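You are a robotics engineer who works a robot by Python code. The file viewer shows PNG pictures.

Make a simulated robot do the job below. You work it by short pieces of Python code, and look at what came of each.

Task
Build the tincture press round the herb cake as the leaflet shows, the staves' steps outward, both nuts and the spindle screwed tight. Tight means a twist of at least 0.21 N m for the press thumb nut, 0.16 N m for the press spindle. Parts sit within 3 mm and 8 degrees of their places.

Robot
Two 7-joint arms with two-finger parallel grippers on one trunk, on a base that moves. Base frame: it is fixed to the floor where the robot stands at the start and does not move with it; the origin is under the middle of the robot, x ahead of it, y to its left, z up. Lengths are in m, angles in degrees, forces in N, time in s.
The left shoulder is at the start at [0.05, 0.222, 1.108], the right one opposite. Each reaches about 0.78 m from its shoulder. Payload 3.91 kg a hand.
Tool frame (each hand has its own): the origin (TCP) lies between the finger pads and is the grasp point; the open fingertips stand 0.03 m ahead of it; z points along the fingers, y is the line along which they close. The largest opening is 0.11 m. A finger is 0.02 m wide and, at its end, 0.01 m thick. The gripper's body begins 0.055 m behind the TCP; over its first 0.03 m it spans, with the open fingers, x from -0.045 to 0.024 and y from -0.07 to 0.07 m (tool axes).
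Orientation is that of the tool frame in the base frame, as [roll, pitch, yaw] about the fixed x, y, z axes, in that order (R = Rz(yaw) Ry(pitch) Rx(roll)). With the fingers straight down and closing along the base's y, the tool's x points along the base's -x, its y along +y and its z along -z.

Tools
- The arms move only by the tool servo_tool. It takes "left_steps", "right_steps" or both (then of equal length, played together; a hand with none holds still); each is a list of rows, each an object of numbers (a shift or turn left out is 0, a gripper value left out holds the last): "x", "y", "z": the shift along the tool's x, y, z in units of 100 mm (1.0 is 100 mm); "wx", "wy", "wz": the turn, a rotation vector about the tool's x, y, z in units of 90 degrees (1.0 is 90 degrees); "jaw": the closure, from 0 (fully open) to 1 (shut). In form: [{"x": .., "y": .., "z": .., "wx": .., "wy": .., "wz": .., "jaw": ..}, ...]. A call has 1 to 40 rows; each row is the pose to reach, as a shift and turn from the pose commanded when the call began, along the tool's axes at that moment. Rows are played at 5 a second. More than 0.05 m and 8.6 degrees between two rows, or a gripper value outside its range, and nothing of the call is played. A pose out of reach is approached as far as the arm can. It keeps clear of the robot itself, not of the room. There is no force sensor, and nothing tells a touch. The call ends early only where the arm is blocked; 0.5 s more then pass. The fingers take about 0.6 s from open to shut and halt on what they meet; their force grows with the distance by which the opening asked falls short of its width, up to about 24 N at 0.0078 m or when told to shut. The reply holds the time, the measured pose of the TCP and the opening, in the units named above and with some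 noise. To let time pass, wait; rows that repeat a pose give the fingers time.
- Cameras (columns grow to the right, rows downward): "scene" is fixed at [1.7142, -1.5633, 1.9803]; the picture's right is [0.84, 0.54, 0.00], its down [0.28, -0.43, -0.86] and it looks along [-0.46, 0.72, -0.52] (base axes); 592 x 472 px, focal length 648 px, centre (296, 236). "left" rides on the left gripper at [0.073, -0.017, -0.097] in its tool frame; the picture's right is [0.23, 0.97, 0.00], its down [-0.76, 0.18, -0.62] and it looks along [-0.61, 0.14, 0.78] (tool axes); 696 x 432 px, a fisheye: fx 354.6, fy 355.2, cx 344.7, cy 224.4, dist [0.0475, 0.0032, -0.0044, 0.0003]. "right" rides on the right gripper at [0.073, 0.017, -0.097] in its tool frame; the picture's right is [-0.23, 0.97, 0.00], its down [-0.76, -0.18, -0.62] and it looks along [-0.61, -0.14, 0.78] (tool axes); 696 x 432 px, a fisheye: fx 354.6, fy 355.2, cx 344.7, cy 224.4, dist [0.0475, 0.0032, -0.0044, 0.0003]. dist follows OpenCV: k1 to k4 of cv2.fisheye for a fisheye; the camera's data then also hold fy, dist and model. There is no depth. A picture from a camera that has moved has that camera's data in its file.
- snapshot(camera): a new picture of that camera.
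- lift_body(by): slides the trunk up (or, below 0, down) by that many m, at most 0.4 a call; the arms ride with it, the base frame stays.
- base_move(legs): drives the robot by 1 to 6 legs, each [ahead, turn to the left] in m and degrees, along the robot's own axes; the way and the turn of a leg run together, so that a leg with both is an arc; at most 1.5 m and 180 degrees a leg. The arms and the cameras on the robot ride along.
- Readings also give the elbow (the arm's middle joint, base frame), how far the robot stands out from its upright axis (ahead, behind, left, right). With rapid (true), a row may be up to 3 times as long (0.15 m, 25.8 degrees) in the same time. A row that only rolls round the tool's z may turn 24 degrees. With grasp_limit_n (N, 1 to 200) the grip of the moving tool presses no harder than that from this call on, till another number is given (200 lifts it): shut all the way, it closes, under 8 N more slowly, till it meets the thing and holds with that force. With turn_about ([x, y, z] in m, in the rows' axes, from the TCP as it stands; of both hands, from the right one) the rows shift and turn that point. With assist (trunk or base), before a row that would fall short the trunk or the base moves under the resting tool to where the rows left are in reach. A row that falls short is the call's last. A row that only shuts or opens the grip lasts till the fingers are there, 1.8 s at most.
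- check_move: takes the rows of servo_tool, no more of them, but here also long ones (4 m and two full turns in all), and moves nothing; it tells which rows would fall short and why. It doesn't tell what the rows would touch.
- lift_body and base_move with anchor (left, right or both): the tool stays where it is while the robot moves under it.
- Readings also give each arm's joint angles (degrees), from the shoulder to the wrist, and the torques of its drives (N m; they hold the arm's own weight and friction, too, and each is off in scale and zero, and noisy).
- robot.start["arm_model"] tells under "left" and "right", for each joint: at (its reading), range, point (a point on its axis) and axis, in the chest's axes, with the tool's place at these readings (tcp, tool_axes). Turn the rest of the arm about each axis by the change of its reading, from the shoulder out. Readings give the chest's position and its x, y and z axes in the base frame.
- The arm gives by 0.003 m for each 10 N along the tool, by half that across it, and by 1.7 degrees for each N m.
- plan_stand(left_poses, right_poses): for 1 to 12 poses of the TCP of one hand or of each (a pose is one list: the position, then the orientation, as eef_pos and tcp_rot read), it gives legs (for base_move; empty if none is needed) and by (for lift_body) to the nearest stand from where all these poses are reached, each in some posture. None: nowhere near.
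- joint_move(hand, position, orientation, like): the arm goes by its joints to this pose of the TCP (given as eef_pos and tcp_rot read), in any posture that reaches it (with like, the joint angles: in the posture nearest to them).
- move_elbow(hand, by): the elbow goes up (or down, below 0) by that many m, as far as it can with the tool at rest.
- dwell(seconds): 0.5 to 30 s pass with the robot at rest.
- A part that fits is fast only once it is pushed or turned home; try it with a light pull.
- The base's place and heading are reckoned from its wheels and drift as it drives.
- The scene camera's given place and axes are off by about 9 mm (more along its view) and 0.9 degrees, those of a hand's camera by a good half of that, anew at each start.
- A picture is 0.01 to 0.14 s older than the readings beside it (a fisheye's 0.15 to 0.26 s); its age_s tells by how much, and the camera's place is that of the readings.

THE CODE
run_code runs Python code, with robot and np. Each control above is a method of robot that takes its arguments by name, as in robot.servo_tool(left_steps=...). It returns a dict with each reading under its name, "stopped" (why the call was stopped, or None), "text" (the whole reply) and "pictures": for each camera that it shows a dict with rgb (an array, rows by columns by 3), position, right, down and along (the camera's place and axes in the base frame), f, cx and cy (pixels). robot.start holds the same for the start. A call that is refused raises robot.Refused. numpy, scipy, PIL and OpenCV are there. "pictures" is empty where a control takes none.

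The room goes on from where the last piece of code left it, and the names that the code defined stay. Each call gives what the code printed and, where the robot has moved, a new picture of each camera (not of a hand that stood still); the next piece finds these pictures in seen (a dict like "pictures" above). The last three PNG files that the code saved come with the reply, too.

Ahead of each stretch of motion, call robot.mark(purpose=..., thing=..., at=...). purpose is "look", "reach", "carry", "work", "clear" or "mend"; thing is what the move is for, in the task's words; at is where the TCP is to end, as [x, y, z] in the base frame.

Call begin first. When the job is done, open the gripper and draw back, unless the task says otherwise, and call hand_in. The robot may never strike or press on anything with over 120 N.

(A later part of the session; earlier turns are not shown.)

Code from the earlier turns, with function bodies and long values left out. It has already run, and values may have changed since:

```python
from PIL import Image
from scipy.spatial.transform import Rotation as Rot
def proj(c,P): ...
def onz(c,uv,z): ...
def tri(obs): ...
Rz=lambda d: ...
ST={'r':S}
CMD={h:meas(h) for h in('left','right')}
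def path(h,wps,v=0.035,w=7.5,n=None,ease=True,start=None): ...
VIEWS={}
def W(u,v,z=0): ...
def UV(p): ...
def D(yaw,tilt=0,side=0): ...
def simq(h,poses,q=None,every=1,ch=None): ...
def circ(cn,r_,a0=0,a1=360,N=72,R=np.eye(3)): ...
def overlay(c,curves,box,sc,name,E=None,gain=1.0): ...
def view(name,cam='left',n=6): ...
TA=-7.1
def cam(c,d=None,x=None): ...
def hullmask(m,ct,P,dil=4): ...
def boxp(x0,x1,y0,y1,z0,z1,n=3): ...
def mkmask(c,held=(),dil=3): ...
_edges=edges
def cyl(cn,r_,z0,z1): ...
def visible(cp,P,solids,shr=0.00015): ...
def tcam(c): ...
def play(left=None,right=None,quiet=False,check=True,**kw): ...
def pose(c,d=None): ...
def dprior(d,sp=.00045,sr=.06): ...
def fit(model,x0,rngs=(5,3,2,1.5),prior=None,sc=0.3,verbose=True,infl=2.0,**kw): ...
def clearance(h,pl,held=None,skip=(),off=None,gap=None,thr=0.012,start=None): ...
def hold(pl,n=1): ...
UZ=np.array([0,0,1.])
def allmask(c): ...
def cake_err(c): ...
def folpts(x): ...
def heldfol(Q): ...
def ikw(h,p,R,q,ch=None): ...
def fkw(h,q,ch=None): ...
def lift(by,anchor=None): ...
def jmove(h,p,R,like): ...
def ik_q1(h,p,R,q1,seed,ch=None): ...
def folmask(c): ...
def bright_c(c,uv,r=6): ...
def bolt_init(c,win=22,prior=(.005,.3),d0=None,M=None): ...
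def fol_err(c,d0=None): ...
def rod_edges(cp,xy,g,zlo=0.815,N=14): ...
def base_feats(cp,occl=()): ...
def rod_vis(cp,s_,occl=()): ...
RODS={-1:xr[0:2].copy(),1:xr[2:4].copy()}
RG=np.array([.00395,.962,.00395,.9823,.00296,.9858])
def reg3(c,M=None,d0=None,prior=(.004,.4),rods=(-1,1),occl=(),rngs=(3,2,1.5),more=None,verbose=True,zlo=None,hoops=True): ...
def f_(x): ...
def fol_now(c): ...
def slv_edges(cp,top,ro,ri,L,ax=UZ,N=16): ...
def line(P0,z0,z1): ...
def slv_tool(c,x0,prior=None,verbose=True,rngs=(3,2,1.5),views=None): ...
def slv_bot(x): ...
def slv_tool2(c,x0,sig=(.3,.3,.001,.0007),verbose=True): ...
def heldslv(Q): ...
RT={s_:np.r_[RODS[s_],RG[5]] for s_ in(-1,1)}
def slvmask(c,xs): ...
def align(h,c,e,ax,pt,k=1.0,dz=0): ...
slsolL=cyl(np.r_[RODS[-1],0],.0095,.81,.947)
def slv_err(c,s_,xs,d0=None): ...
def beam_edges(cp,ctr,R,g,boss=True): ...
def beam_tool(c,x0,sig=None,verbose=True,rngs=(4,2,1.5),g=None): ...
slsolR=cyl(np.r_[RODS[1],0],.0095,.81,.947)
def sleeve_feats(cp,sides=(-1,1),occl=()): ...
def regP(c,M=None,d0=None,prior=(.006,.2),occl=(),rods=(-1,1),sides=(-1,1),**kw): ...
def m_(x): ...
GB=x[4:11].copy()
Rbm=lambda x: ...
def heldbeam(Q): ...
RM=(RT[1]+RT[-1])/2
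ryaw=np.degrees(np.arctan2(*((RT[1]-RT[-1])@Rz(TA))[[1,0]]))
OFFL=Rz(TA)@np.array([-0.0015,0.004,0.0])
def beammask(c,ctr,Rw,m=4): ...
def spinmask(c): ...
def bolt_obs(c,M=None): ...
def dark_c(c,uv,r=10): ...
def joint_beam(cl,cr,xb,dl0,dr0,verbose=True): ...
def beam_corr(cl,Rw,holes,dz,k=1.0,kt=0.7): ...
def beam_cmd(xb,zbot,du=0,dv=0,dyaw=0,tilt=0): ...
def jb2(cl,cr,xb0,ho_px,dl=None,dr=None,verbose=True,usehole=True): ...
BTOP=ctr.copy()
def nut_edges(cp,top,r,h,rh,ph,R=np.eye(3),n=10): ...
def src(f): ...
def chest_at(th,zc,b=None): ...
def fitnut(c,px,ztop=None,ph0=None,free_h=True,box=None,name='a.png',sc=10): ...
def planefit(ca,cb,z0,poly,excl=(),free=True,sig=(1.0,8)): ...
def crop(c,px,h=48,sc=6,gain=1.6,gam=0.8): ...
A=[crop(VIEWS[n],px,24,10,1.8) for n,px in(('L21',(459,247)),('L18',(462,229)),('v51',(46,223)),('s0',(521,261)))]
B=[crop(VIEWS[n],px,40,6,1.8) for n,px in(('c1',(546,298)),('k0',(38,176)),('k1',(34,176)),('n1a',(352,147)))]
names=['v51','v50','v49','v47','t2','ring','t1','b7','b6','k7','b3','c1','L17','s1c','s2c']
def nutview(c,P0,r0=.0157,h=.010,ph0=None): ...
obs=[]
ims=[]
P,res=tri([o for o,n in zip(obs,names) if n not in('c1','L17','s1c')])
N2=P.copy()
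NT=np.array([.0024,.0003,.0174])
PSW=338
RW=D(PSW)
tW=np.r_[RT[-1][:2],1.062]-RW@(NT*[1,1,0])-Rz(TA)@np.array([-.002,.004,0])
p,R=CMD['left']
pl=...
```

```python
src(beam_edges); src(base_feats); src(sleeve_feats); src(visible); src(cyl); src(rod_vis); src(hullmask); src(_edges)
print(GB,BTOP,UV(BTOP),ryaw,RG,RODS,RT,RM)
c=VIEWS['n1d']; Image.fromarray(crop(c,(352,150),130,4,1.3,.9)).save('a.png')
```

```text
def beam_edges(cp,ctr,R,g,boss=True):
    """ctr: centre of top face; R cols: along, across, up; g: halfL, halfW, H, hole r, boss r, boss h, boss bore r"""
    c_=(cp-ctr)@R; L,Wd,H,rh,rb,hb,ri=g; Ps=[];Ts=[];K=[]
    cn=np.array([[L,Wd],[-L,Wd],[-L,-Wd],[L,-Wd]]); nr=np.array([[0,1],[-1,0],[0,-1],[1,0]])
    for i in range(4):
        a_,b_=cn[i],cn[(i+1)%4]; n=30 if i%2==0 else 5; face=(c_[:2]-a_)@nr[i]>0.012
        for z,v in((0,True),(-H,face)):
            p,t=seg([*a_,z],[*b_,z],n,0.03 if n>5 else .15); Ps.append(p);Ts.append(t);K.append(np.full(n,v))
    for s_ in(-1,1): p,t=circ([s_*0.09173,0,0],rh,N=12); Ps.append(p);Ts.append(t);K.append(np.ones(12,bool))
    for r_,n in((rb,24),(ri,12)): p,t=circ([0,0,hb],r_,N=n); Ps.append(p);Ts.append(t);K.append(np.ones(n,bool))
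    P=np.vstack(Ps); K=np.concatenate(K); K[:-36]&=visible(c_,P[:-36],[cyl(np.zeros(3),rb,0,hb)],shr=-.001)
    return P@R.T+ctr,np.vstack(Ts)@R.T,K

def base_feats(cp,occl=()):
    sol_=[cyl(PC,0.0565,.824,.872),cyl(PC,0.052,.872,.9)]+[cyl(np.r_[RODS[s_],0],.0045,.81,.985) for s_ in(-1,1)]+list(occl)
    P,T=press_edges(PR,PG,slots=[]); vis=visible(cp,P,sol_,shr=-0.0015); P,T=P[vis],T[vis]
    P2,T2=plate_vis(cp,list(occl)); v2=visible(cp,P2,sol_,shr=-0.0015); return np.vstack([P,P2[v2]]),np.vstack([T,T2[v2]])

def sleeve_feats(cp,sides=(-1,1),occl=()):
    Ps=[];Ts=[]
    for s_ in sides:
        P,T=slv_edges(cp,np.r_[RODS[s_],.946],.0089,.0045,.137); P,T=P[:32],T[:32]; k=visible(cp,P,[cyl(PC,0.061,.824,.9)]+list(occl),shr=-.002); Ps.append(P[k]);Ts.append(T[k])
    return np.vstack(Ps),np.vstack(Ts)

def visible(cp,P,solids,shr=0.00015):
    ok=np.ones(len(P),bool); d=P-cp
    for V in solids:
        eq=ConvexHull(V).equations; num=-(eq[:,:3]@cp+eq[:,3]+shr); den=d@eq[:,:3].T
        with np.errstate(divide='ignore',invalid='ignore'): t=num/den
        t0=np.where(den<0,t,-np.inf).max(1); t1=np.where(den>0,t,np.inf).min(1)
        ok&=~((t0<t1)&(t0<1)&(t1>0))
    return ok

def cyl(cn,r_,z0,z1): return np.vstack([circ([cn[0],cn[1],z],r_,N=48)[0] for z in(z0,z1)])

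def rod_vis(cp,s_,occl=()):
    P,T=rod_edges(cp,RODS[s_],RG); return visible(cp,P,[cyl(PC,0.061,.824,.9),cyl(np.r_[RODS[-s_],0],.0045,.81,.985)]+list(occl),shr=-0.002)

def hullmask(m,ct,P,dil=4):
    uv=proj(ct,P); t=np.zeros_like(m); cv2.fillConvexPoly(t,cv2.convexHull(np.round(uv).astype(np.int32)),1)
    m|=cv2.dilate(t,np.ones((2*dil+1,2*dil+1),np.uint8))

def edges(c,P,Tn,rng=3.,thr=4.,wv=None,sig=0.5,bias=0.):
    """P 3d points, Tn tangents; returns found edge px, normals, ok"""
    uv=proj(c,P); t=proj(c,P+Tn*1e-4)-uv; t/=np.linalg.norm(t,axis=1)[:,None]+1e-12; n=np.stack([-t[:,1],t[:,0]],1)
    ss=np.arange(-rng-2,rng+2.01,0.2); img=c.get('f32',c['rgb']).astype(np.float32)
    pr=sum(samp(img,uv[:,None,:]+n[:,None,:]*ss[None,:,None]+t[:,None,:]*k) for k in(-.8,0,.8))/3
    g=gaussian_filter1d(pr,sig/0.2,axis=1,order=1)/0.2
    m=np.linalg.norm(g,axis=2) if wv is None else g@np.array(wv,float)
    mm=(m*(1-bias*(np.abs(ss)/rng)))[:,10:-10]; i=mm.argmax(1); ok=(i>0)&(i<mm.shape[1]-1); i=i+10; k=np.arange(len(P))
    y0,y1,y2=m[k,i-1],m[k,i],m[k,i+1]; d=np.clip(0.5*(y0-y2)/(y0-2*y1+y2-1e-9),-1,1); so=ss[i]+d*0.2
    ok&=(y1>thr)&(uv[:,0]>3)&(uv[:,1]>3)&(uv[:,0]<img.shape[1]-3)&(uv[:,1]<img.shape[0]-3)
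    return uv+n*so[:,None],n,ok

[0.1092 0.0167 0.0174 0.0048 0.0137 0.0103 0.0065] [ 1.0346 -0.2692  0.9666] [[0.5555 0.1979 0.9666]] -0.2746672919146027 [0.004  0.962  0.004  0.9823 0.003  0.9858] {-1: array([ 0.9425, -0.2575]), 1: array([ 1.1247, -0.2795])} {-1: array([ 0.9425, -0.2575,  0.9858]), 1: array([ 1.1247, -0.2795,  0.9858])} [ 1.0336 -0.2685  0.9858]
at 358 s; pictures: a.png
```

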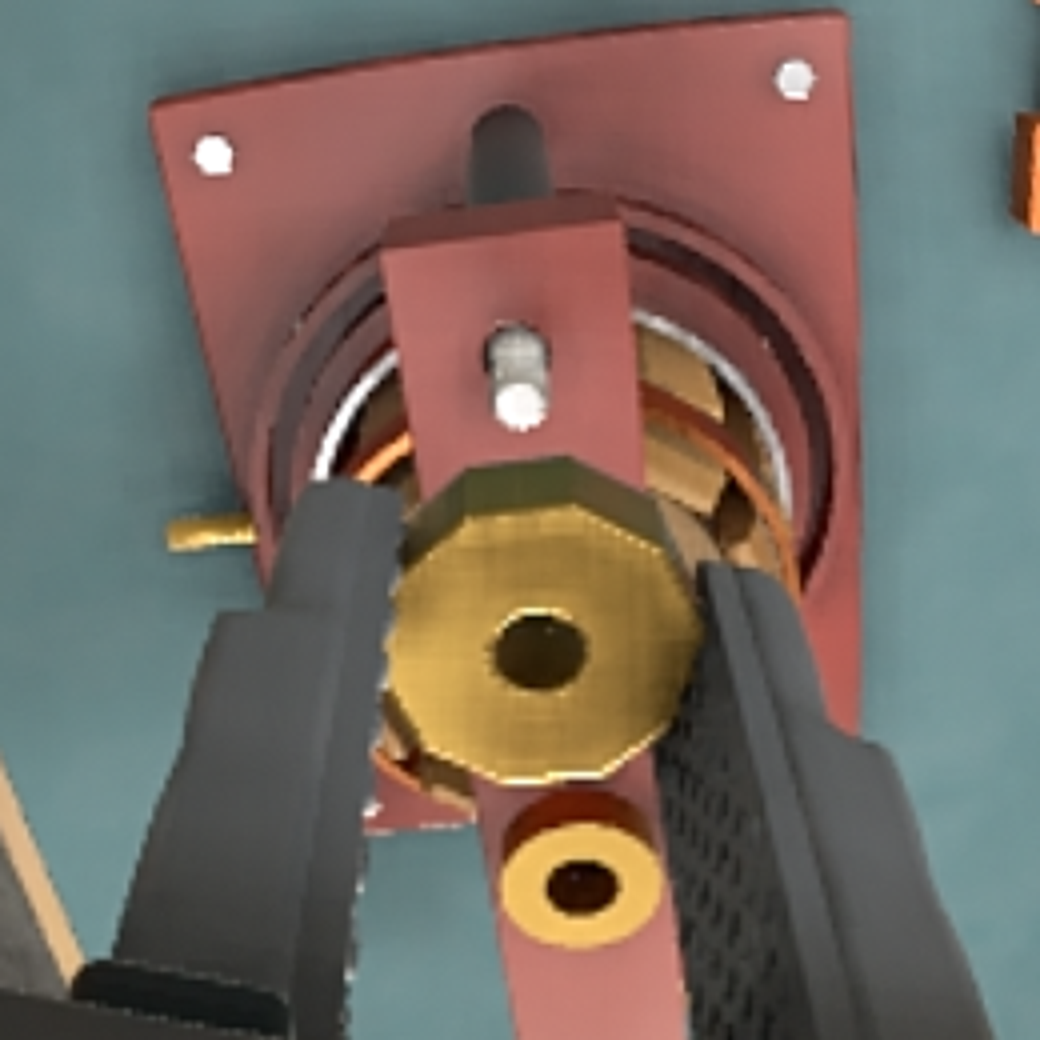

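```python
RB=Rz(TA+ryaw)
def beamsol(): return np.array([[a*GB[0],b_*GB[1],z] for a in(-1,1) for b_ in(-1,1) for z in(0,-GB[2])])@RB.T+BTOP
def nut_tool(c,x0,free_r=False,show=None,ph=None):
    """x: top centre (tool), tilt x, tilt y, phase"""
    c2=dict(c); mkmask(c2,dil=1); ct=tcam(c2); h=c['cam']; g=c['r'][h+'_finger_gap']/2
    m=np.zeros((432,696),np.uint8)
    for s_ in(-1,1):
        if s_==(-1 if h=='left' else 1): hullmask(m,ct,boxp(-.0105,.0105,s_*g,s_*(g+.011),0.0,.0305),2)
    ct['mask']=m; cp=ct['position']; F=np.diag([1.,-1,-1]); best=None
    for ph_ in (range(0,36,6) if ph is None else [ph]):
        P0,T0,K0=nut_edges(cp,x0[:3],.016,.010,.0042,ph_,F); K0=K0&(np.abs(P0[:,1]-x0[1])<g-.0008)
        def model(x):
            Rn=Rot.from_rotvec([x[3],x[4],0],degrees=True).as_matrix()@F; P,T,K=nut_edges(cp,x[:3],.016,x[6],x[7],x[5],Rn); return [(ct,P[K0],T[K0])]
        x=fit(model,[*x0[:3],0,0,ph_,.010,.0042],rngs=(3,2,1.5),verbose=False,prior=lambda x:[x[3]/.7,x[4]/.7,(x[6]-.01)/.0005,(x[7]-.0042)/.0003,(x[2]-x0[2])/.004])
        cost=fit.so.cost/len(fit.so.fun)
        if best is None or cost<best[0]: best=(cost,x,model(x)[0][1],fit.sd.copy())
    x=best[1]; print('nut tool',np.round(x[:3]*1000,2),'tilt',x[3:5].round(2),'ph',round(x[5]%36,1),'h,rh',np.round(x[6:]*1000,2),'cost',round(best[0],3),'sd',np.round(best[3][:3]*1000,2))
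    if show: u,v=np.round(proj(ct,x[:3])[0]).astype(int); overlay(ct,[best[2]],(u-55,v-58,u+55,v+45),8,show,gain=1.4)
    return x
def nutmask(c,nt,dil=3):
    m=np.zeros((432,696),np.uint8); hullmask(m,tcam(c),np.vstack([circ(nt+[0,0,z],.0162,N=20)[0] for z in(0,.0102)]),dil); return m
def regB(c,M=None,d0=None,prior=(.006,.15),tips=(-1,1),rngs=(4,3,2,1.5),occl=(),show=None,box=(230,0,470,300),sc=4):
    d0=c.get('d',np.zeros(6)) if d0 is None else d0; cp=cam(c,d0)['position']
    P,T,K=beam_edges(cp,BTOP,RB,GB); K[-60:-36]=False; K&=visible(cp,P,list(occl)+[cyl(np.r_[RODS[s_],0],.0045,.9666,.986) for s_ in(-1,1)],shr=-.001); Ps=[P[K]];Ts=[T[K]]
    for s_ in tips:
        p,t=circ(RT[s_],RG[4],N=12); Ps+=[p];Ts+=[t]
        p,t=rod_edges(cp,RODS[s_],RG); k=(p[:,2]>.969)&(p[:,2]<.983); Ps+=[p[k]];Ts+=[t[k]]
    d=reg3(c,M,d0=d0,prior=prior,rods=(),occl=[slsolL,slsolR,beamsol()]+list(occl),more=(np.vstack(Ps),np.vstack(Ts)),rngs=rngs)
    if show:
        uv=np.clip(proj(cam(c),reg3.P).astype(int),0,[695,431]); overlay(cam(c),[reg3.P[c['mask'][uv[:,1],uv[:,0]]==0]],box,sc,show,gain=1.2)
    return d
c=VIEWS['n1d']; xn=nut_tool(c,NT,show='b.png')
M=nutmask(c,xn[:3]); tip_px=bright_c(c,(352,121),7); print(tip_px,proj(cam(c),RT[-1]))
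d0=bolt_init(c,22,(.006,.15),np.zeros(6),M)
d=regB(c,M,d0,show='a.png')
p,R=pose(c); nb=p+R@(xn[:3]+[0,0,.0156]); print('tip err px',tip_px-proj(cam(c),RT[-1])[0],'hub bottom - tip',np.round((nb-RT[-1])@Rz(TA)*1000,2),'tool tilt',np.round(np.degrees(np.cross(-UZ,R[:,2]))@Rz(TA),2))
```

```text
nut tool [ 1.73  0.19 18.1 ] tilt [0.13 0.3 ] ph 4.1 h,rh [10.35  4.3 ] cost 0.073 sd [0.44 0.17 0.74]
[351.5328 120.9643] [[353.8901 117.0637]]
bolts [[275.0, 58.0], [420.0, 40.0]] res [[0.0, 0.4], [0.0, -0.4]] d [-2.7  1.4  0.6] [-0.    0.01  0.04]
n 155 med res 0.2 inl 0.89
reg d mm [-0.96  1.22  1.44] [-0.    0.33  0.11] sd [0.24 0.23 0.27] [0.05 0.07 0.09]
tip err px [-0.3365  2.0975] hub bottom - tip [ 2.67  0.64 45.06] tool tilt [0.15 0.14 0.  ]
at 358 s; pictures: b.png, a.png
```

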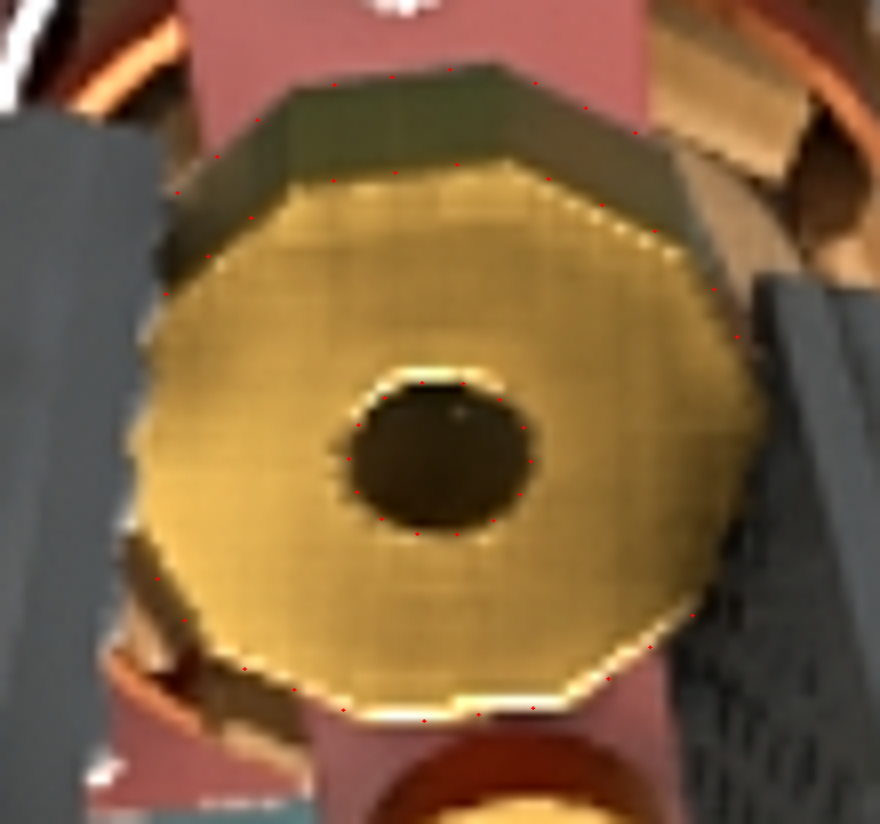

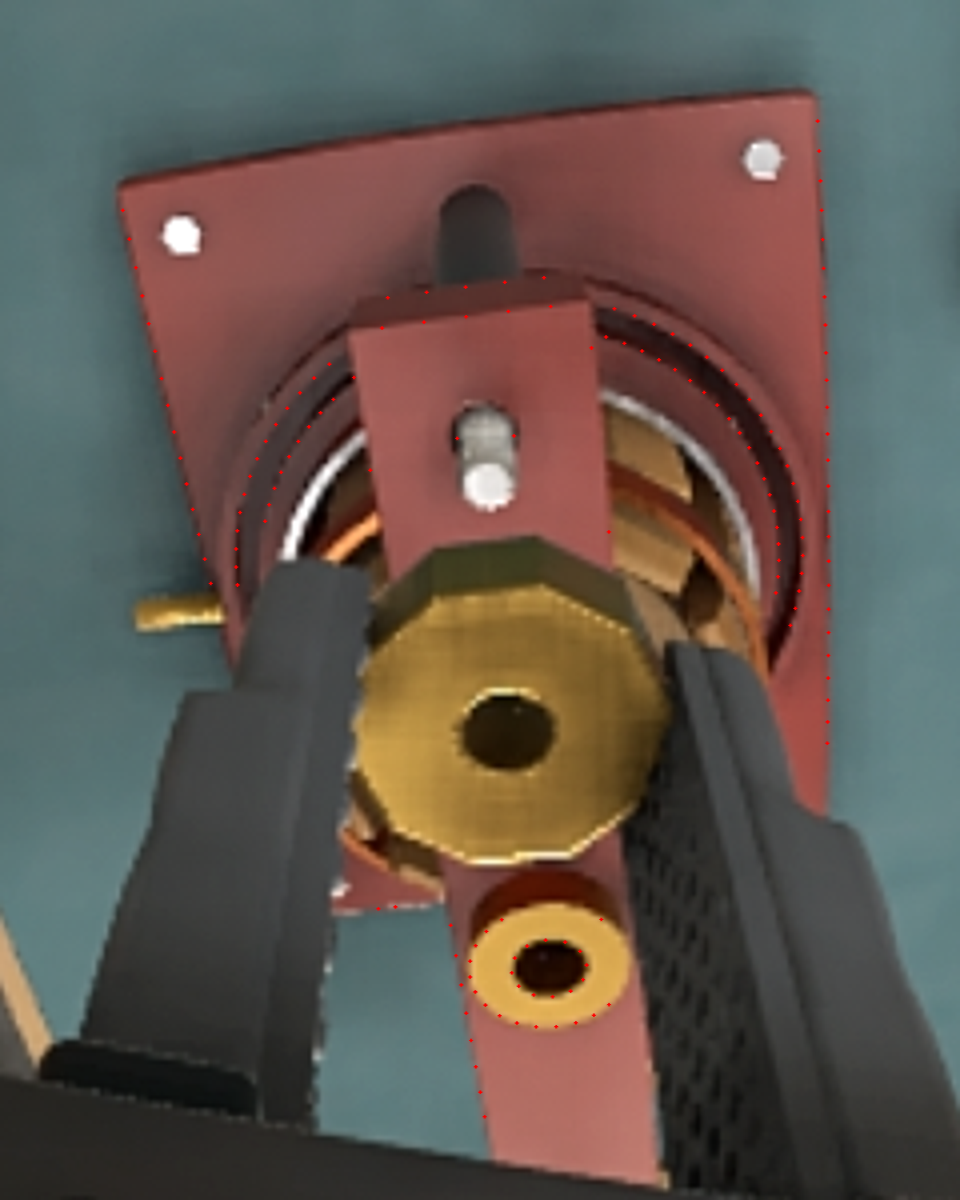

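```python
def regB(c,M=None,d0=None,prior=(.006,.12),tips=(-1,1),rngs=(4,3,2,1.5),occl=(),show=None,box=(230,0,470,300),sc=4,bs=1e-6,upd=False):
    global BTOP
    d0=c.get('d',np.zeros(6)) if d0 is None else d0; c['d']=d0; cp=cam(c,d0)['position']; mkmask(c)
    m1=c['mask']|(0 if M is None else M); m0=m1|allmask(c); c['mask']=m1
    P0,T0=base_feats(cp,[slsolL,slsolR,beamsol()]+list(occl))
    P1,T1,K=beam_edges(cp,BTOP,RB,GB); K[-60:-36]=False; K&=visible(cp,P1,list(occl)+[cyl(np.r_[RODS[s_],0],.0045,.9666,.986) for s_ in(-1,1)],shr=-.001); P1,T1=P1[K],T1[K]
    Ps=[np.zeros((0,3))];Ts=[np.zeros((0,3))]
    for s_ in tips:
        p,t=circ(RT[s_],RG[4],N=24); Ps+=[p];Ts+=[t]
        p,t=rod_edges(cp,RODS[s_],RG); k=(p[:,2]>.969)&(p[:,2]<.983); Ps+=[p[k]];Ts+=[t[k]]
    P2,T2=np.vstack(Ps),np.vstack(Ts)
    def model(x):
        cc=cam(c,x[:6]); c0=dict(cc); c0['mask']=m0; c1=dict(cc); c1['mask']=m1
        Pb=(P1-BTOP)@Rz(x[9]).T+BTOP+x[6:9]
        return [(c0,P0,T0),(c1,np.vstack([Pb,P2]),np.vstack([T1,T2]))]
    x=fit(model,np.r_[d0,0,0,0,0],rngs=rngs,prior=lambda x:dprior(x[:6],*prior)+list(x[6:9]/bs)+[x[9]/(bs*500)]); d=x[:6]; c['d']=d
    print('reg d mm',np.round(d[:3]@Rz(TA)*1000,2),np.round(np.degrees(d[3:])@Rz(TA),2),'sd',np.round(fit.sd[:3]*1000,2),'beam shift',np.round(x[6:9]@Rz(TA)*1000,2),round(x[9],2)); regB.x=x
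    if show:
        cur=[]
        for cc,P,T in model(x):
            uv=np.clip(proj(cc,P).astype(int),0,[695,431]); cur.append(P[cc['mask'][uv[:,1],uv[:,0]]==0])
        overlay(cam(c),cur,box,sc,show,gain=1.2)
    return d
def nut_vs(c,nt,s_):
    p,R=pose(c); nb=p+R@(nt+[0,0,.0156]); e=nb-RT[s_]
    print('hub bottom - tip',np.round(e@Rz(TA)*1000,2),'tool tilt',np.round(np.degrees(np.cross(-UZ,R[:,2]))@Rz(TA),2),'true-cmd',np.round((p-c['cmd'][0])@Rz(TA)*1000,1)); return e,nb
d=regB(c,M,d0,show='a.png',bs=.001)
print('tip err px',tip_px-proj(cam(c),RT[-1])[0]); e,nb=nut_vs(c,xn[:3],-1)
print('tip on z plane',np.round((onz(cam(c),[tip_px],.9858)[0]-RT[-1])@Rz(TA)*1000,2))
```

```text
n 192 med res 0.177 inl 0.84
reg d mm [-2.33  1.49  0.4 ] [-0.03  0.02  0.05] sd [0.24 0.16 0.45] beam shift [-1.16  0.16 -0.28] -0.19
tip err px [-0.1565 -0.354 ]
hub bottom - tip [ 1.5   0.89 44.  ] tool tilt [ 0.13 -0.17  0.  ] true-cmd [-1.2  5.2  1.5]
tip on z plane [-0.21 -0.05  0.  ]
at 358 s; pictures: a.png
```

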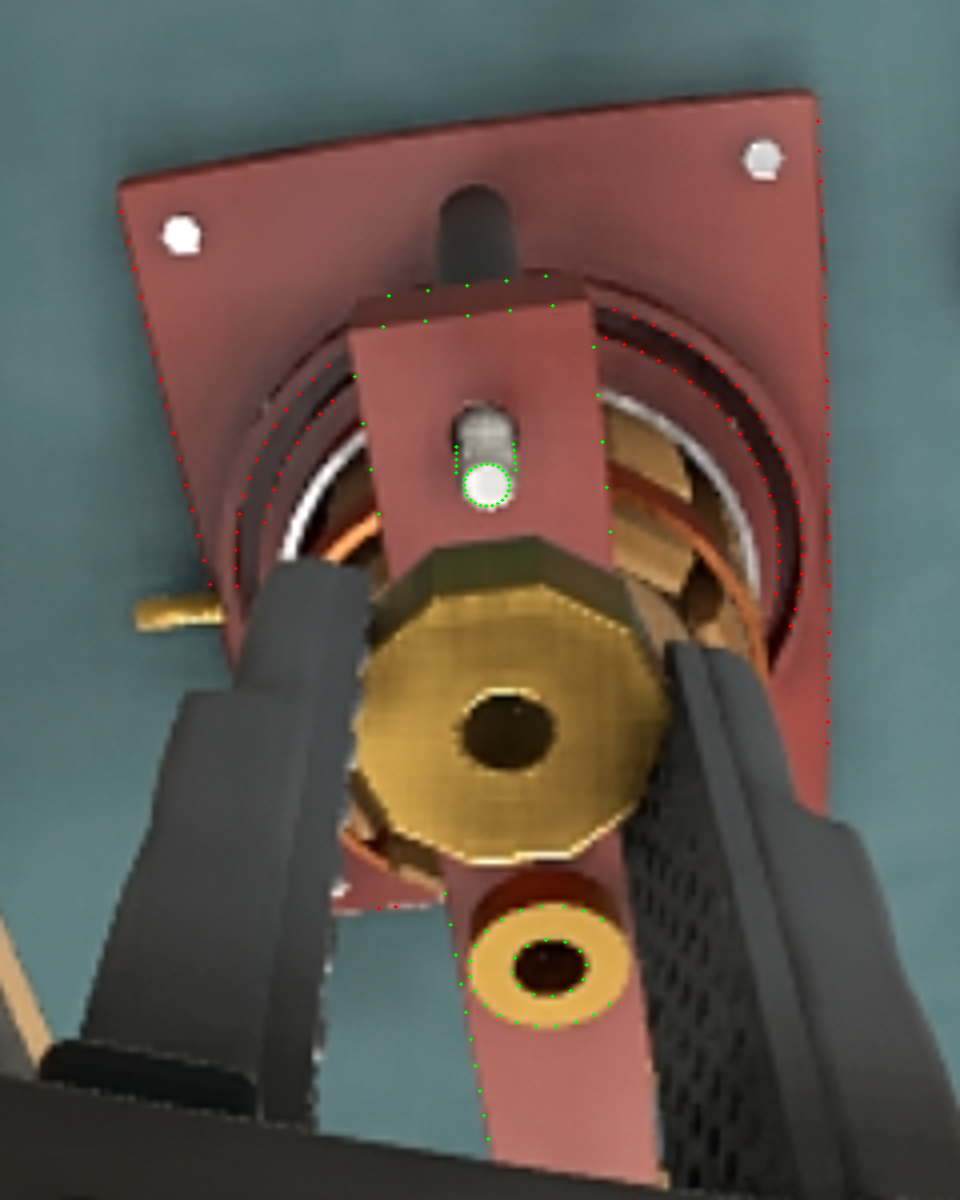

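```python
BTOP=BTOP+regB.x[6:9]; ryaw=ryaw+regB.x[9]*0.7; RB=Rz(TA+ryaw)
NT=np.array([.0020,.0002,.0177]); e,nb=nut_vs(c,NT,-1)
p,R=CMD['left']; tgt=p-e+[0,0,.003]
pl=hold(path('left',[(tgt,R,None)],n=5),2)
play(left=pl)
c=view('n1e'); xn=nut_tool(c,NT,ph=4); M=nutmask(c,NT)
d=regB(c,M,VIEWS['n1d']['d'],tips=(),show='a.png',bs=.0001); e,nb=nut_vs(c,NT,-1)
```

```text
hub bottom - tip [ 1.24  0.99 44.4 ] tool tilt [ 0.13 -0.17  0.  ] true-cmd [-1.2  5.2  1.5]
t 359.9 stopped None base [0.8499, -0.7054, 37.8] chest [0.848, -0.7027, 1.1215]
  left [0.9459, -0.2597, 1.0218] [179.7, 0.1, 151.7] gap 0.0291 q [92.3, 71.0, -73.6, 122.4, -79.4, 105.0, 166.6] tau [7.8, 0.48, 4.89, -1.43, -0.02, -0.08, 0.06] elb [0.6735, -0.2075, 1.1315]
  err mm (table axes) left [0.7 4.3 1.2] deg [ 0.24 -0.2   0.32]
nut tool [ 1.4   0.24 18.55] tilt [0.12 0.23] ph 4.1 h,rh [10.35  4.33] cost 0.091 sd [0.41 0.17 0.73]
n 121 med res 0.239 inl 0.88
reg d mm [-1.79  1.96  1.04] [-0.06  0.03  0.07] sd [0.24 0.23 0.29] beam shift [-0.01 -0.01 -0.  ] -0.0
hub bottom - tip [0.64 0.62 3.4 ] tool tilt [ 0.14 -0.15  0.  ] true-cmd [-0.5  5.8  1.9]
at 360 s; pictures: scene, left, a.png
```

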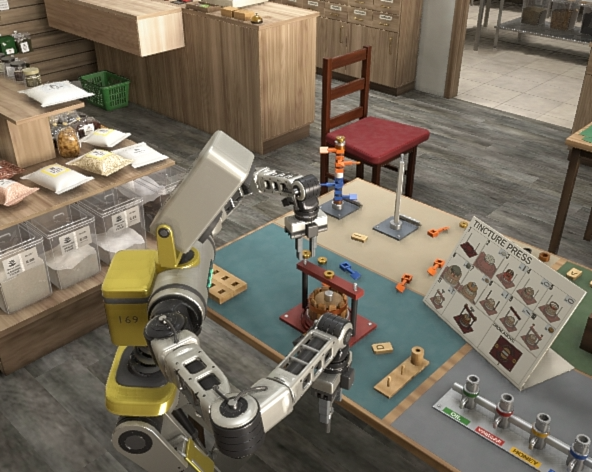

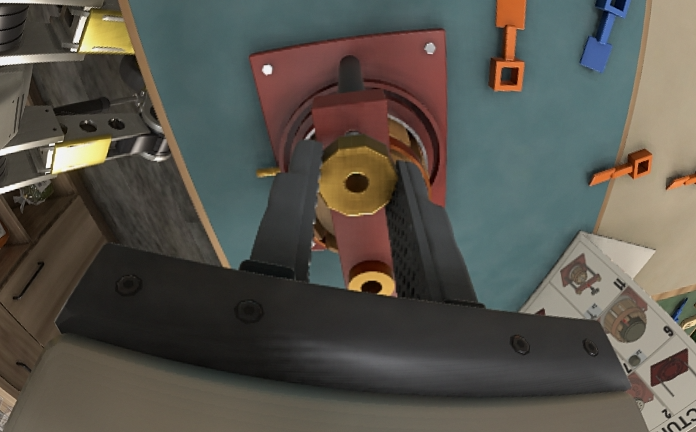

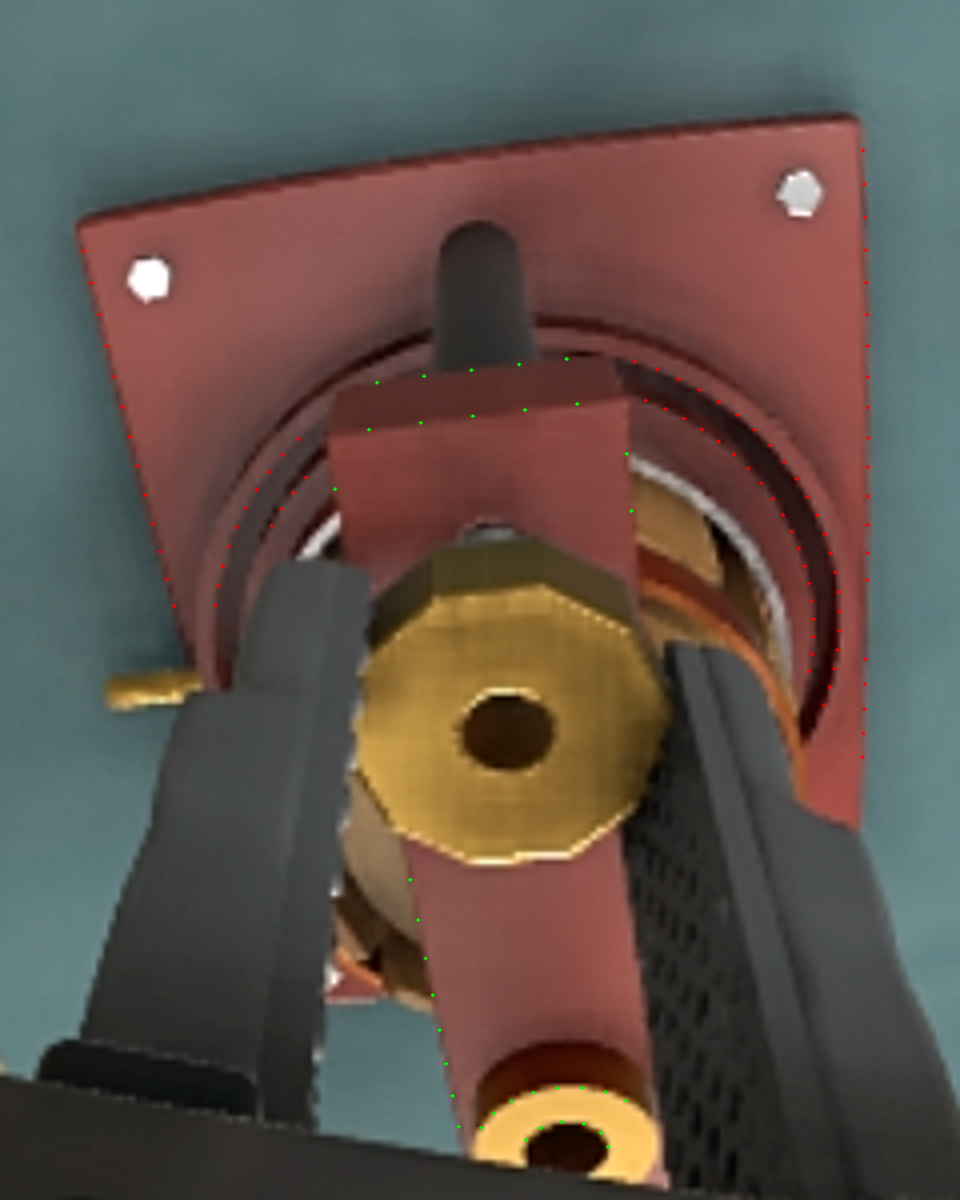

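```python
p,R=CMD['left']; dxy=Rz(TA)@np.array([-.0008,-.0006,0])
pl=hold(path('left',[(p+dxy+[0,0,-.002],R,None),(p+dxy+[0,0,-.0075],R,None)],n=5),2)
play(left=pl)
c=view('n1f'); xn=nut_tool(c,NT,ph=4); M=nutmask(c,NT)
d=regB(c,M,VIEWS['n1e']['d'],tips=(),bs=.0001); e,nb=nut_vs(c,NT,-1)
Image.fromarray(crop(c,(355,165),70,7,1.5,.85)).save('a.png')
```

```text
t 361.4 stopped None base [0.8499, -0.7054, 37.8] chest [0.848, -0.7027, 1.1215]
  left [0.9454, -0.2607, 1.0138] [179.7, 0.1, 151.7] gap 0.0291 q [91.3, 71.5, -74.0, 123.1, -80.3, 104.0, 166.6] tau [7.88, 0.72, 4.94, -1.3, 0.0, -0.15, 0.06] elb [0.6679, -0.2086, 1.1296]
  err mm (table axes) left [1.2 3.9 0.7] deg [ 0.24 -0.2   0.32]
nut tool [ 1.32  0.31 18.7 ] tilt [0.06 0.13] ph 3.2 h,rh [10.22  4.33] cost 0.081 sd [0.41 0.16 0.73]
n 111 med res 0.157 inl 0.9
reg d mm [-1.95  1.82  0.98] [-0.05  0.05  0.1 ] sd [0.21 0.23 0.31] beam shift [-0.01  0.   -0.01] -0.01
hub bottom - tip [-0.07 -0.35 -4.37] tool tilt [ 0.19 -0.12  0.  ] true-cmd [-0.4  5.4  1.6]
at 361 s; pictures: scene, left, a.png
```

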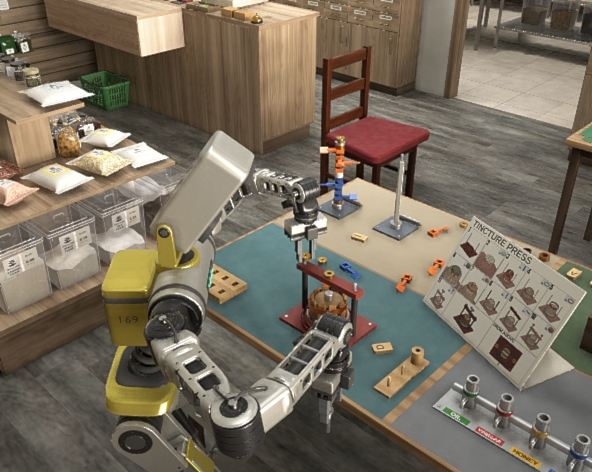

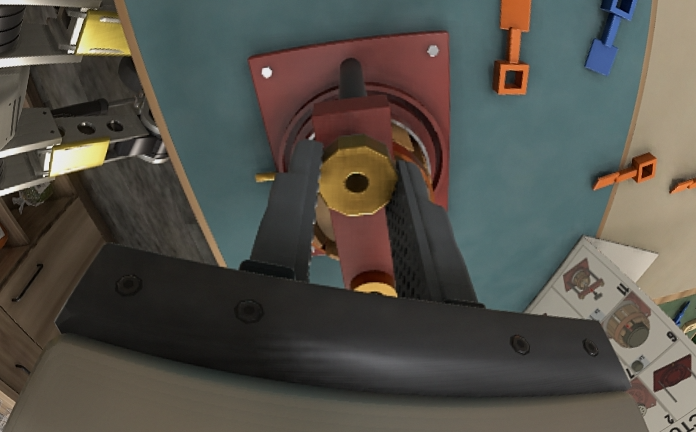

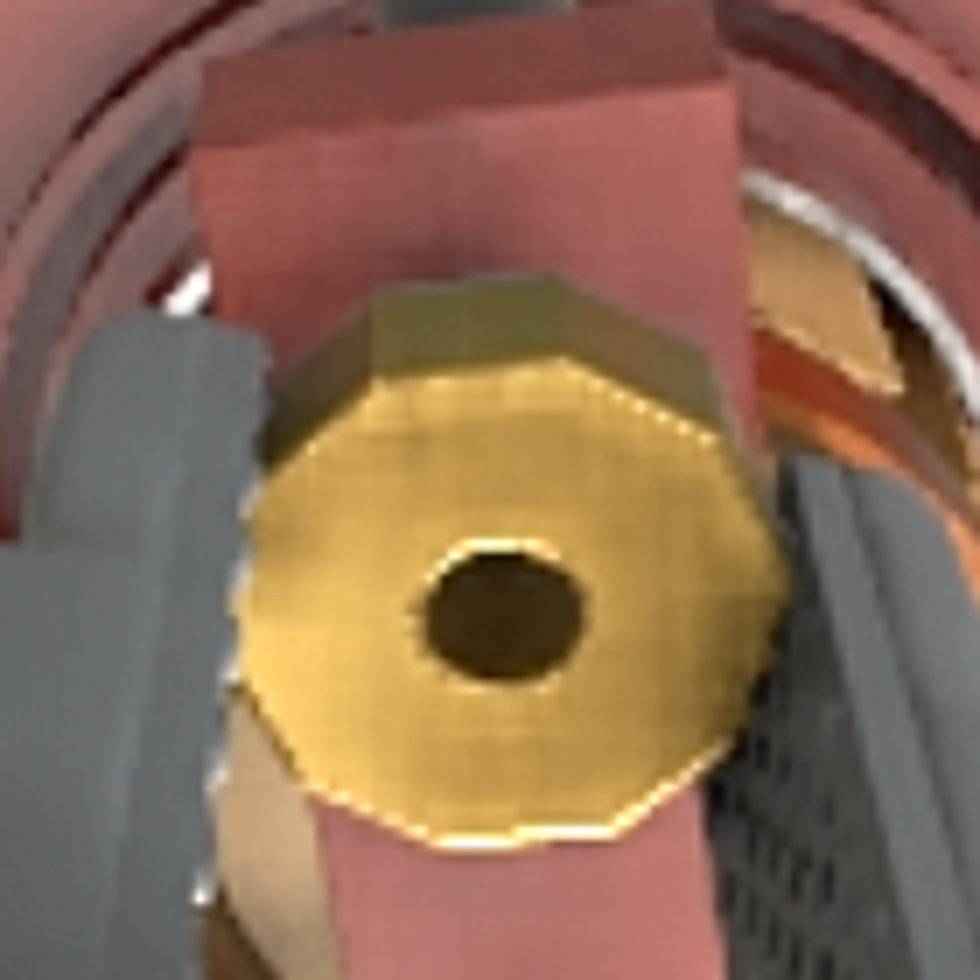

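```python
def down_(h,dz,n=3,hl=2):
    p,R=CMD[h]; return play(**{h:hold(path(h,[(p+[0,0,-dz],R,None)],n=n),hl)})
down_('left',.0045)
c=view('n1g'); xn=nut_tool(c,NT,ph=4); M=nutmask(c,NT)
d=regB(c,M,VIEWS['n1f']['d'],tips=(),bs=.0001); e,nb=nut_vs(c,NT,-1)
Image.fromarray(crop(c,(355,165),70,7,1.5,.85)).save('a.png')
```

```text
t 362.5 stopped None base [0.8499, -0.7054, 37.8] chest [0.848, -0.7027, 1.1215]
  left [0.9464, -0.2616, 1.0106] [179.7, 0.1, 151.7] gap 0.0291 q [90.8, 71.7, -74.3, 123.3, -80.8, 103.4, 166.5] tau [7.78, 0.69, 4.91, -1.33, -0.05, -0.1, 0.05] elb [0.6691, -0.2079, 1.1295]
  err mm (table axes) left [2.3 3.1 2. ] deg [ 0.24 -0.2   0.32]
nut tool [ 1.27  0.35 18.81] tilt [0.07 0.07] ph 3.3 h,rh [10.17  4.33] cost 0.076 sd [0.41 0.17 0.74]
n 104 med res 0.232 inl 0.85
reg d mm [-1.85  2.75 -0.2 ] [-0.09  0.04  0.07] sd [0.26 0.28 0.57] beam shift [-0.01 -0.01 -0.  ] 0.0
hub bottom - tip [ 0.25  0.32 -9.05] tool tilt [ 0.15 -0.15  0.  ] true-cmd [-0.1  6.1  1.5]
at 363 s; pictures: scene, left, a.png
```

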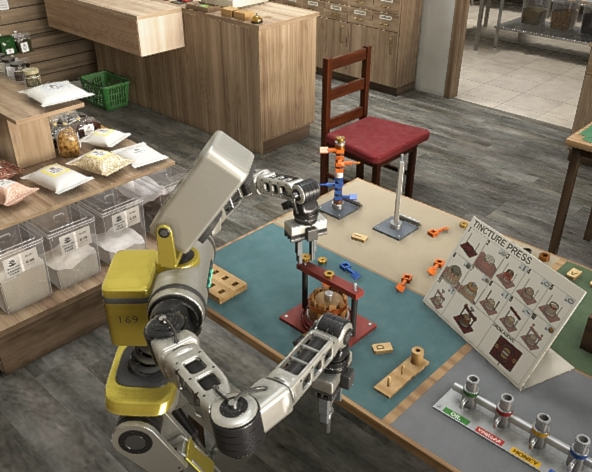

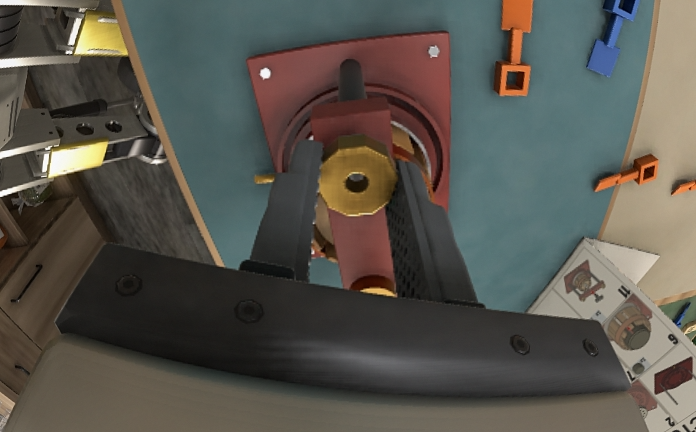

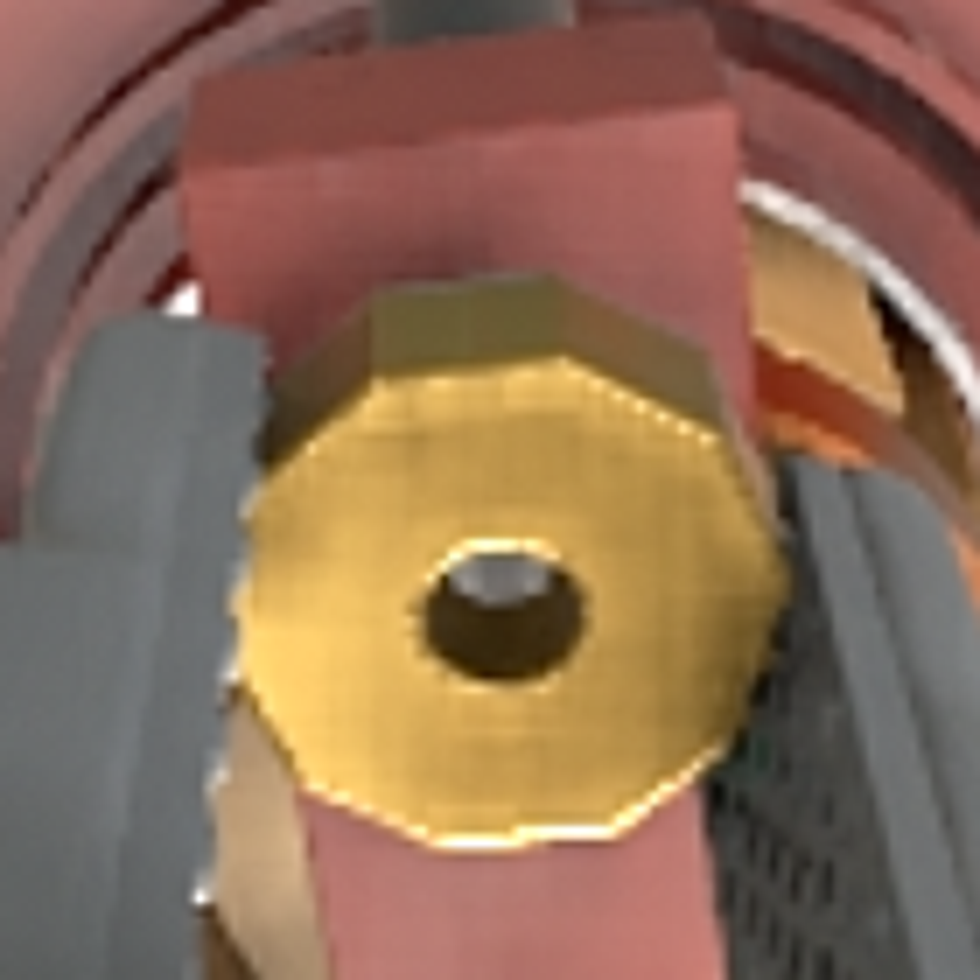

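```python
down_('left',.004)
c=view('n1h'); xn=nut_tool(c,NT,ph=4); M=nutmask(c,NT)
d=regB(c,M,VIEWS['n1f']['d'],tips=(),bs=.0001); e,nb=nut_vs(c,NT,-1)
Image.fromarray(crop(c,(355,165),70,7,1.5,.85)).save('a.png')
```

```text
t 363.6 stopped None base [0.8499, -0.7054, 37.8] chest [0.848, -0.7027, 1.1216]
  left [0.9452, -0.261, 1.0057] [179.8, 0.1, 151.7] gap 0.0291 q [90.2, 72.0, -74.5, 123.5, -81.4, 102.8, 166.3] tau [7.26, 0.72, 4.99, -1.0, -0.15, -0.3, 0.04] elb [0.6684, -0.21, 1.1297]
  err mm (table axes) left [1.  3.6 1.1] deg [ 0.15 -0.17  0.32]
nut tool [ 1.39  0.4  18.83] tilt [0.18 0.08] ph 3.1 h,rh [10.14  4.26] cost 0.068 sd [0.42 0.2  0.77]
n 103 med res 0.192 inl 0.88
reg d mm [-2.19  2.41  1.01] [-0.17  0.06  0.06] sd [0.25 0.28 0.45] beam shift [-0.01 -0.03 -0.  ] 0.01
hub bottom - tip [ -0.78   0.26 -12.68] tool tilt [ 0.05 -0.1   0.  ] true-cmd [-1.1  6.1  1.8]
at 364 s; pictures: scene, left, a.png
```

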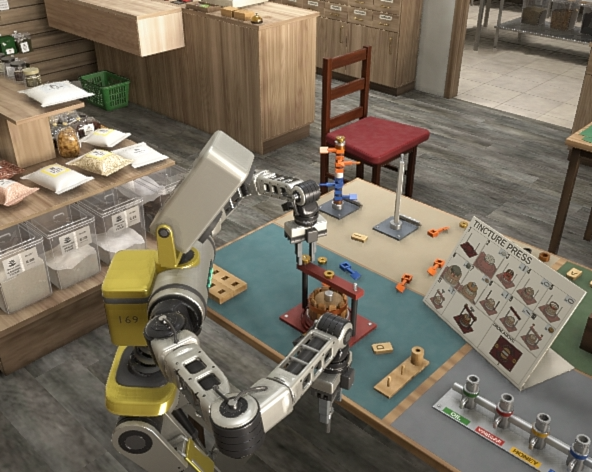

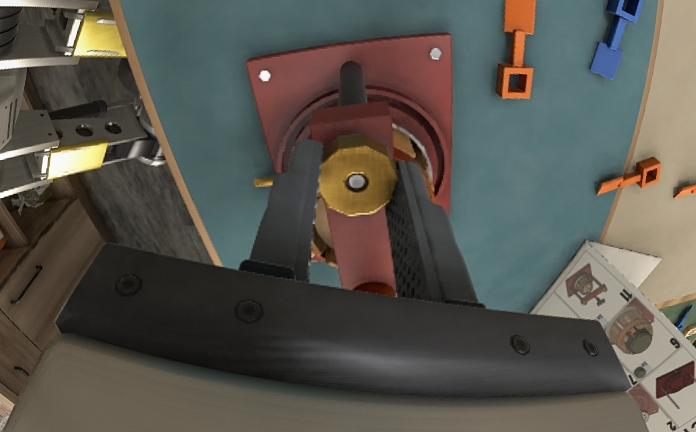

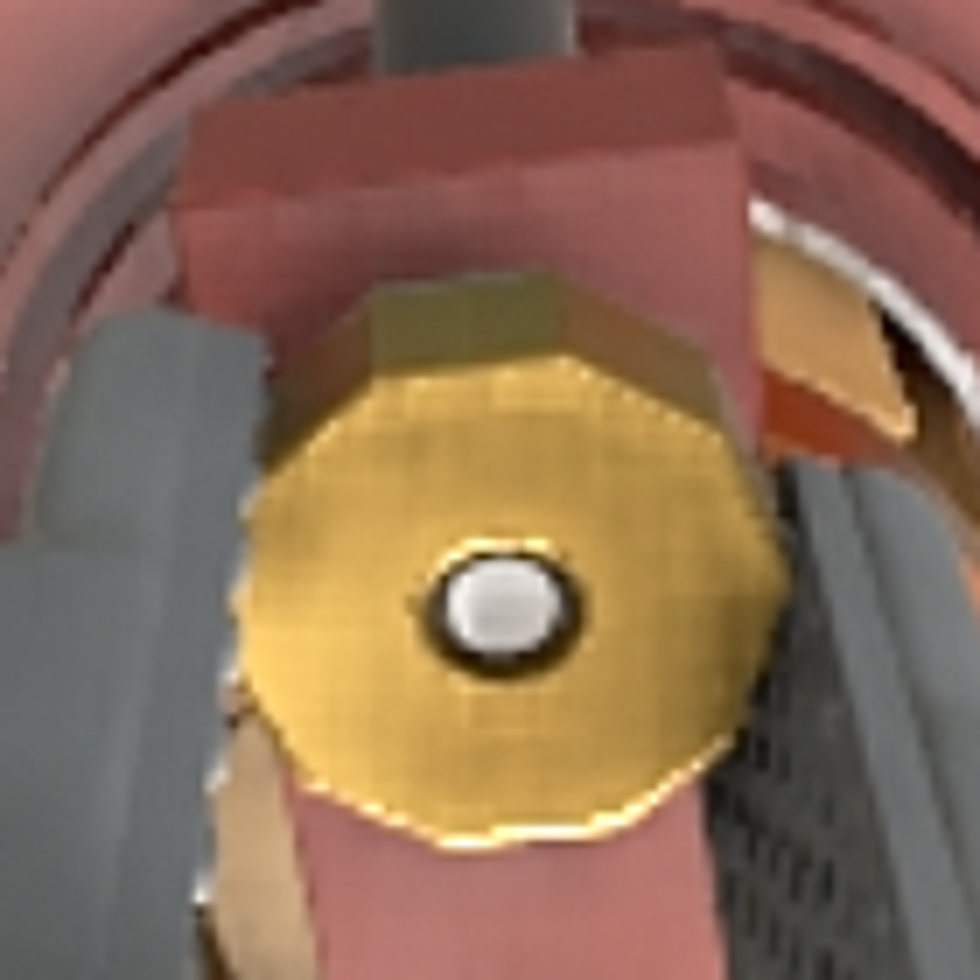

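```python
def jac(h,q):
    J=np.zeros((6,7)); p0,R0_=fkw(h,q)
    for i in range(7):
        dq=np.array(q,float); dq[i]+=.01; p,R=fkw(h,dq); J[:3,i]=(p-p0)/np.radians(.01); J[3:,i]=Rot.from_matrix(R@R0_.T).as_rotvec()/np.radians(.01)
    return J
def force(h,r0,r1=None):
    r1=r1 or ST['r']; J=jac(h,r1[h+'_joint angles']); dt=np.array(r1[h+'_joint torques'])-np.array(r0[h+'_joint torques']); sg=np.array([.15,.15,.1,.1,.05,.05,.02])
    A=np.vstack([J.T/sg[:,None],np.c_[np.zeros((2,3)),np.eye(3)[:2]]/.3]); w=np.linalg.lstsq(A,np.r_[-dt/sg,0,0],rcond=None)[0]
    print('force on hand (table axes) N',np.round(w[:3]@Rz(TA),1),'torque',np.round(w[3:]@Rz(TA),2)); return w
force('left',VIEWS['n1g']['r'])
down_('left',.002,2,2)
force('left',VIEWS['n1g']['r'])
c=view('n1i'); xn=nut_tool(c,NT,ph=4); M=nutmask(c,NT)
d=regB(c,M,VIEWS['n1f']['d'],tips=(),bs=.0001); e,nb=nut_vs(c,NT,-1)
Image.fromarray(np.hstack([crop(VIEWS[n],(355,165),60,7,1.5,.85) for n in('n1h','n1i')])).save('a.png')
```

```text
force on hand (table axes) N [0.6 0.8 1.5] torque [-0.22  0.33  0.01]
t 364.5 stopped None base [0.8499, -0.7054, 37.8] chest [0.8477, -0.7027, 1.1216]
  left [0.9451, -0.261, 1.0057] [179.7, 0.3, 151.7] gap 0.0291 q [90.1, 72.0, -74.5, 123.6, -81.5, 102.7, 166.4] tau [6.57, -0.03, 3.9, -0.55, 0.18, -0.65, 0.09] elb [0.6705, -0.2091, 1.1307]
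  err mm (table axes) left [0.9 3.6 3.1] deg [ 0.17 -0.39  0.32]
force on hand (table axes) N [-1.4  2.6  4.9] torque [-0.18  0.23 -0.04]
nut tool [ 1.23  0.43 19.06] tilt [0.12 0.11] ph 3.6 h,rh [10.17  4.35] cost 0.083 sd [0.43 0.19 0.78]
n 107 med res 0.197 inl 0.83
reg d mm [-1.79  2.29  0.73] [-0.05  0.04  0.08] sd [0.25 0.24 0.43] beam shift [-0.01  0.    0.  ] -0.0
hub bottom - tip [ -0.36   0.17 -13.08] tool tilt [ 0.22 -0.24  0.  ] true-cmd [-0.8  5.9  3.4]
at 365 s; pictures: scene, a.png
```

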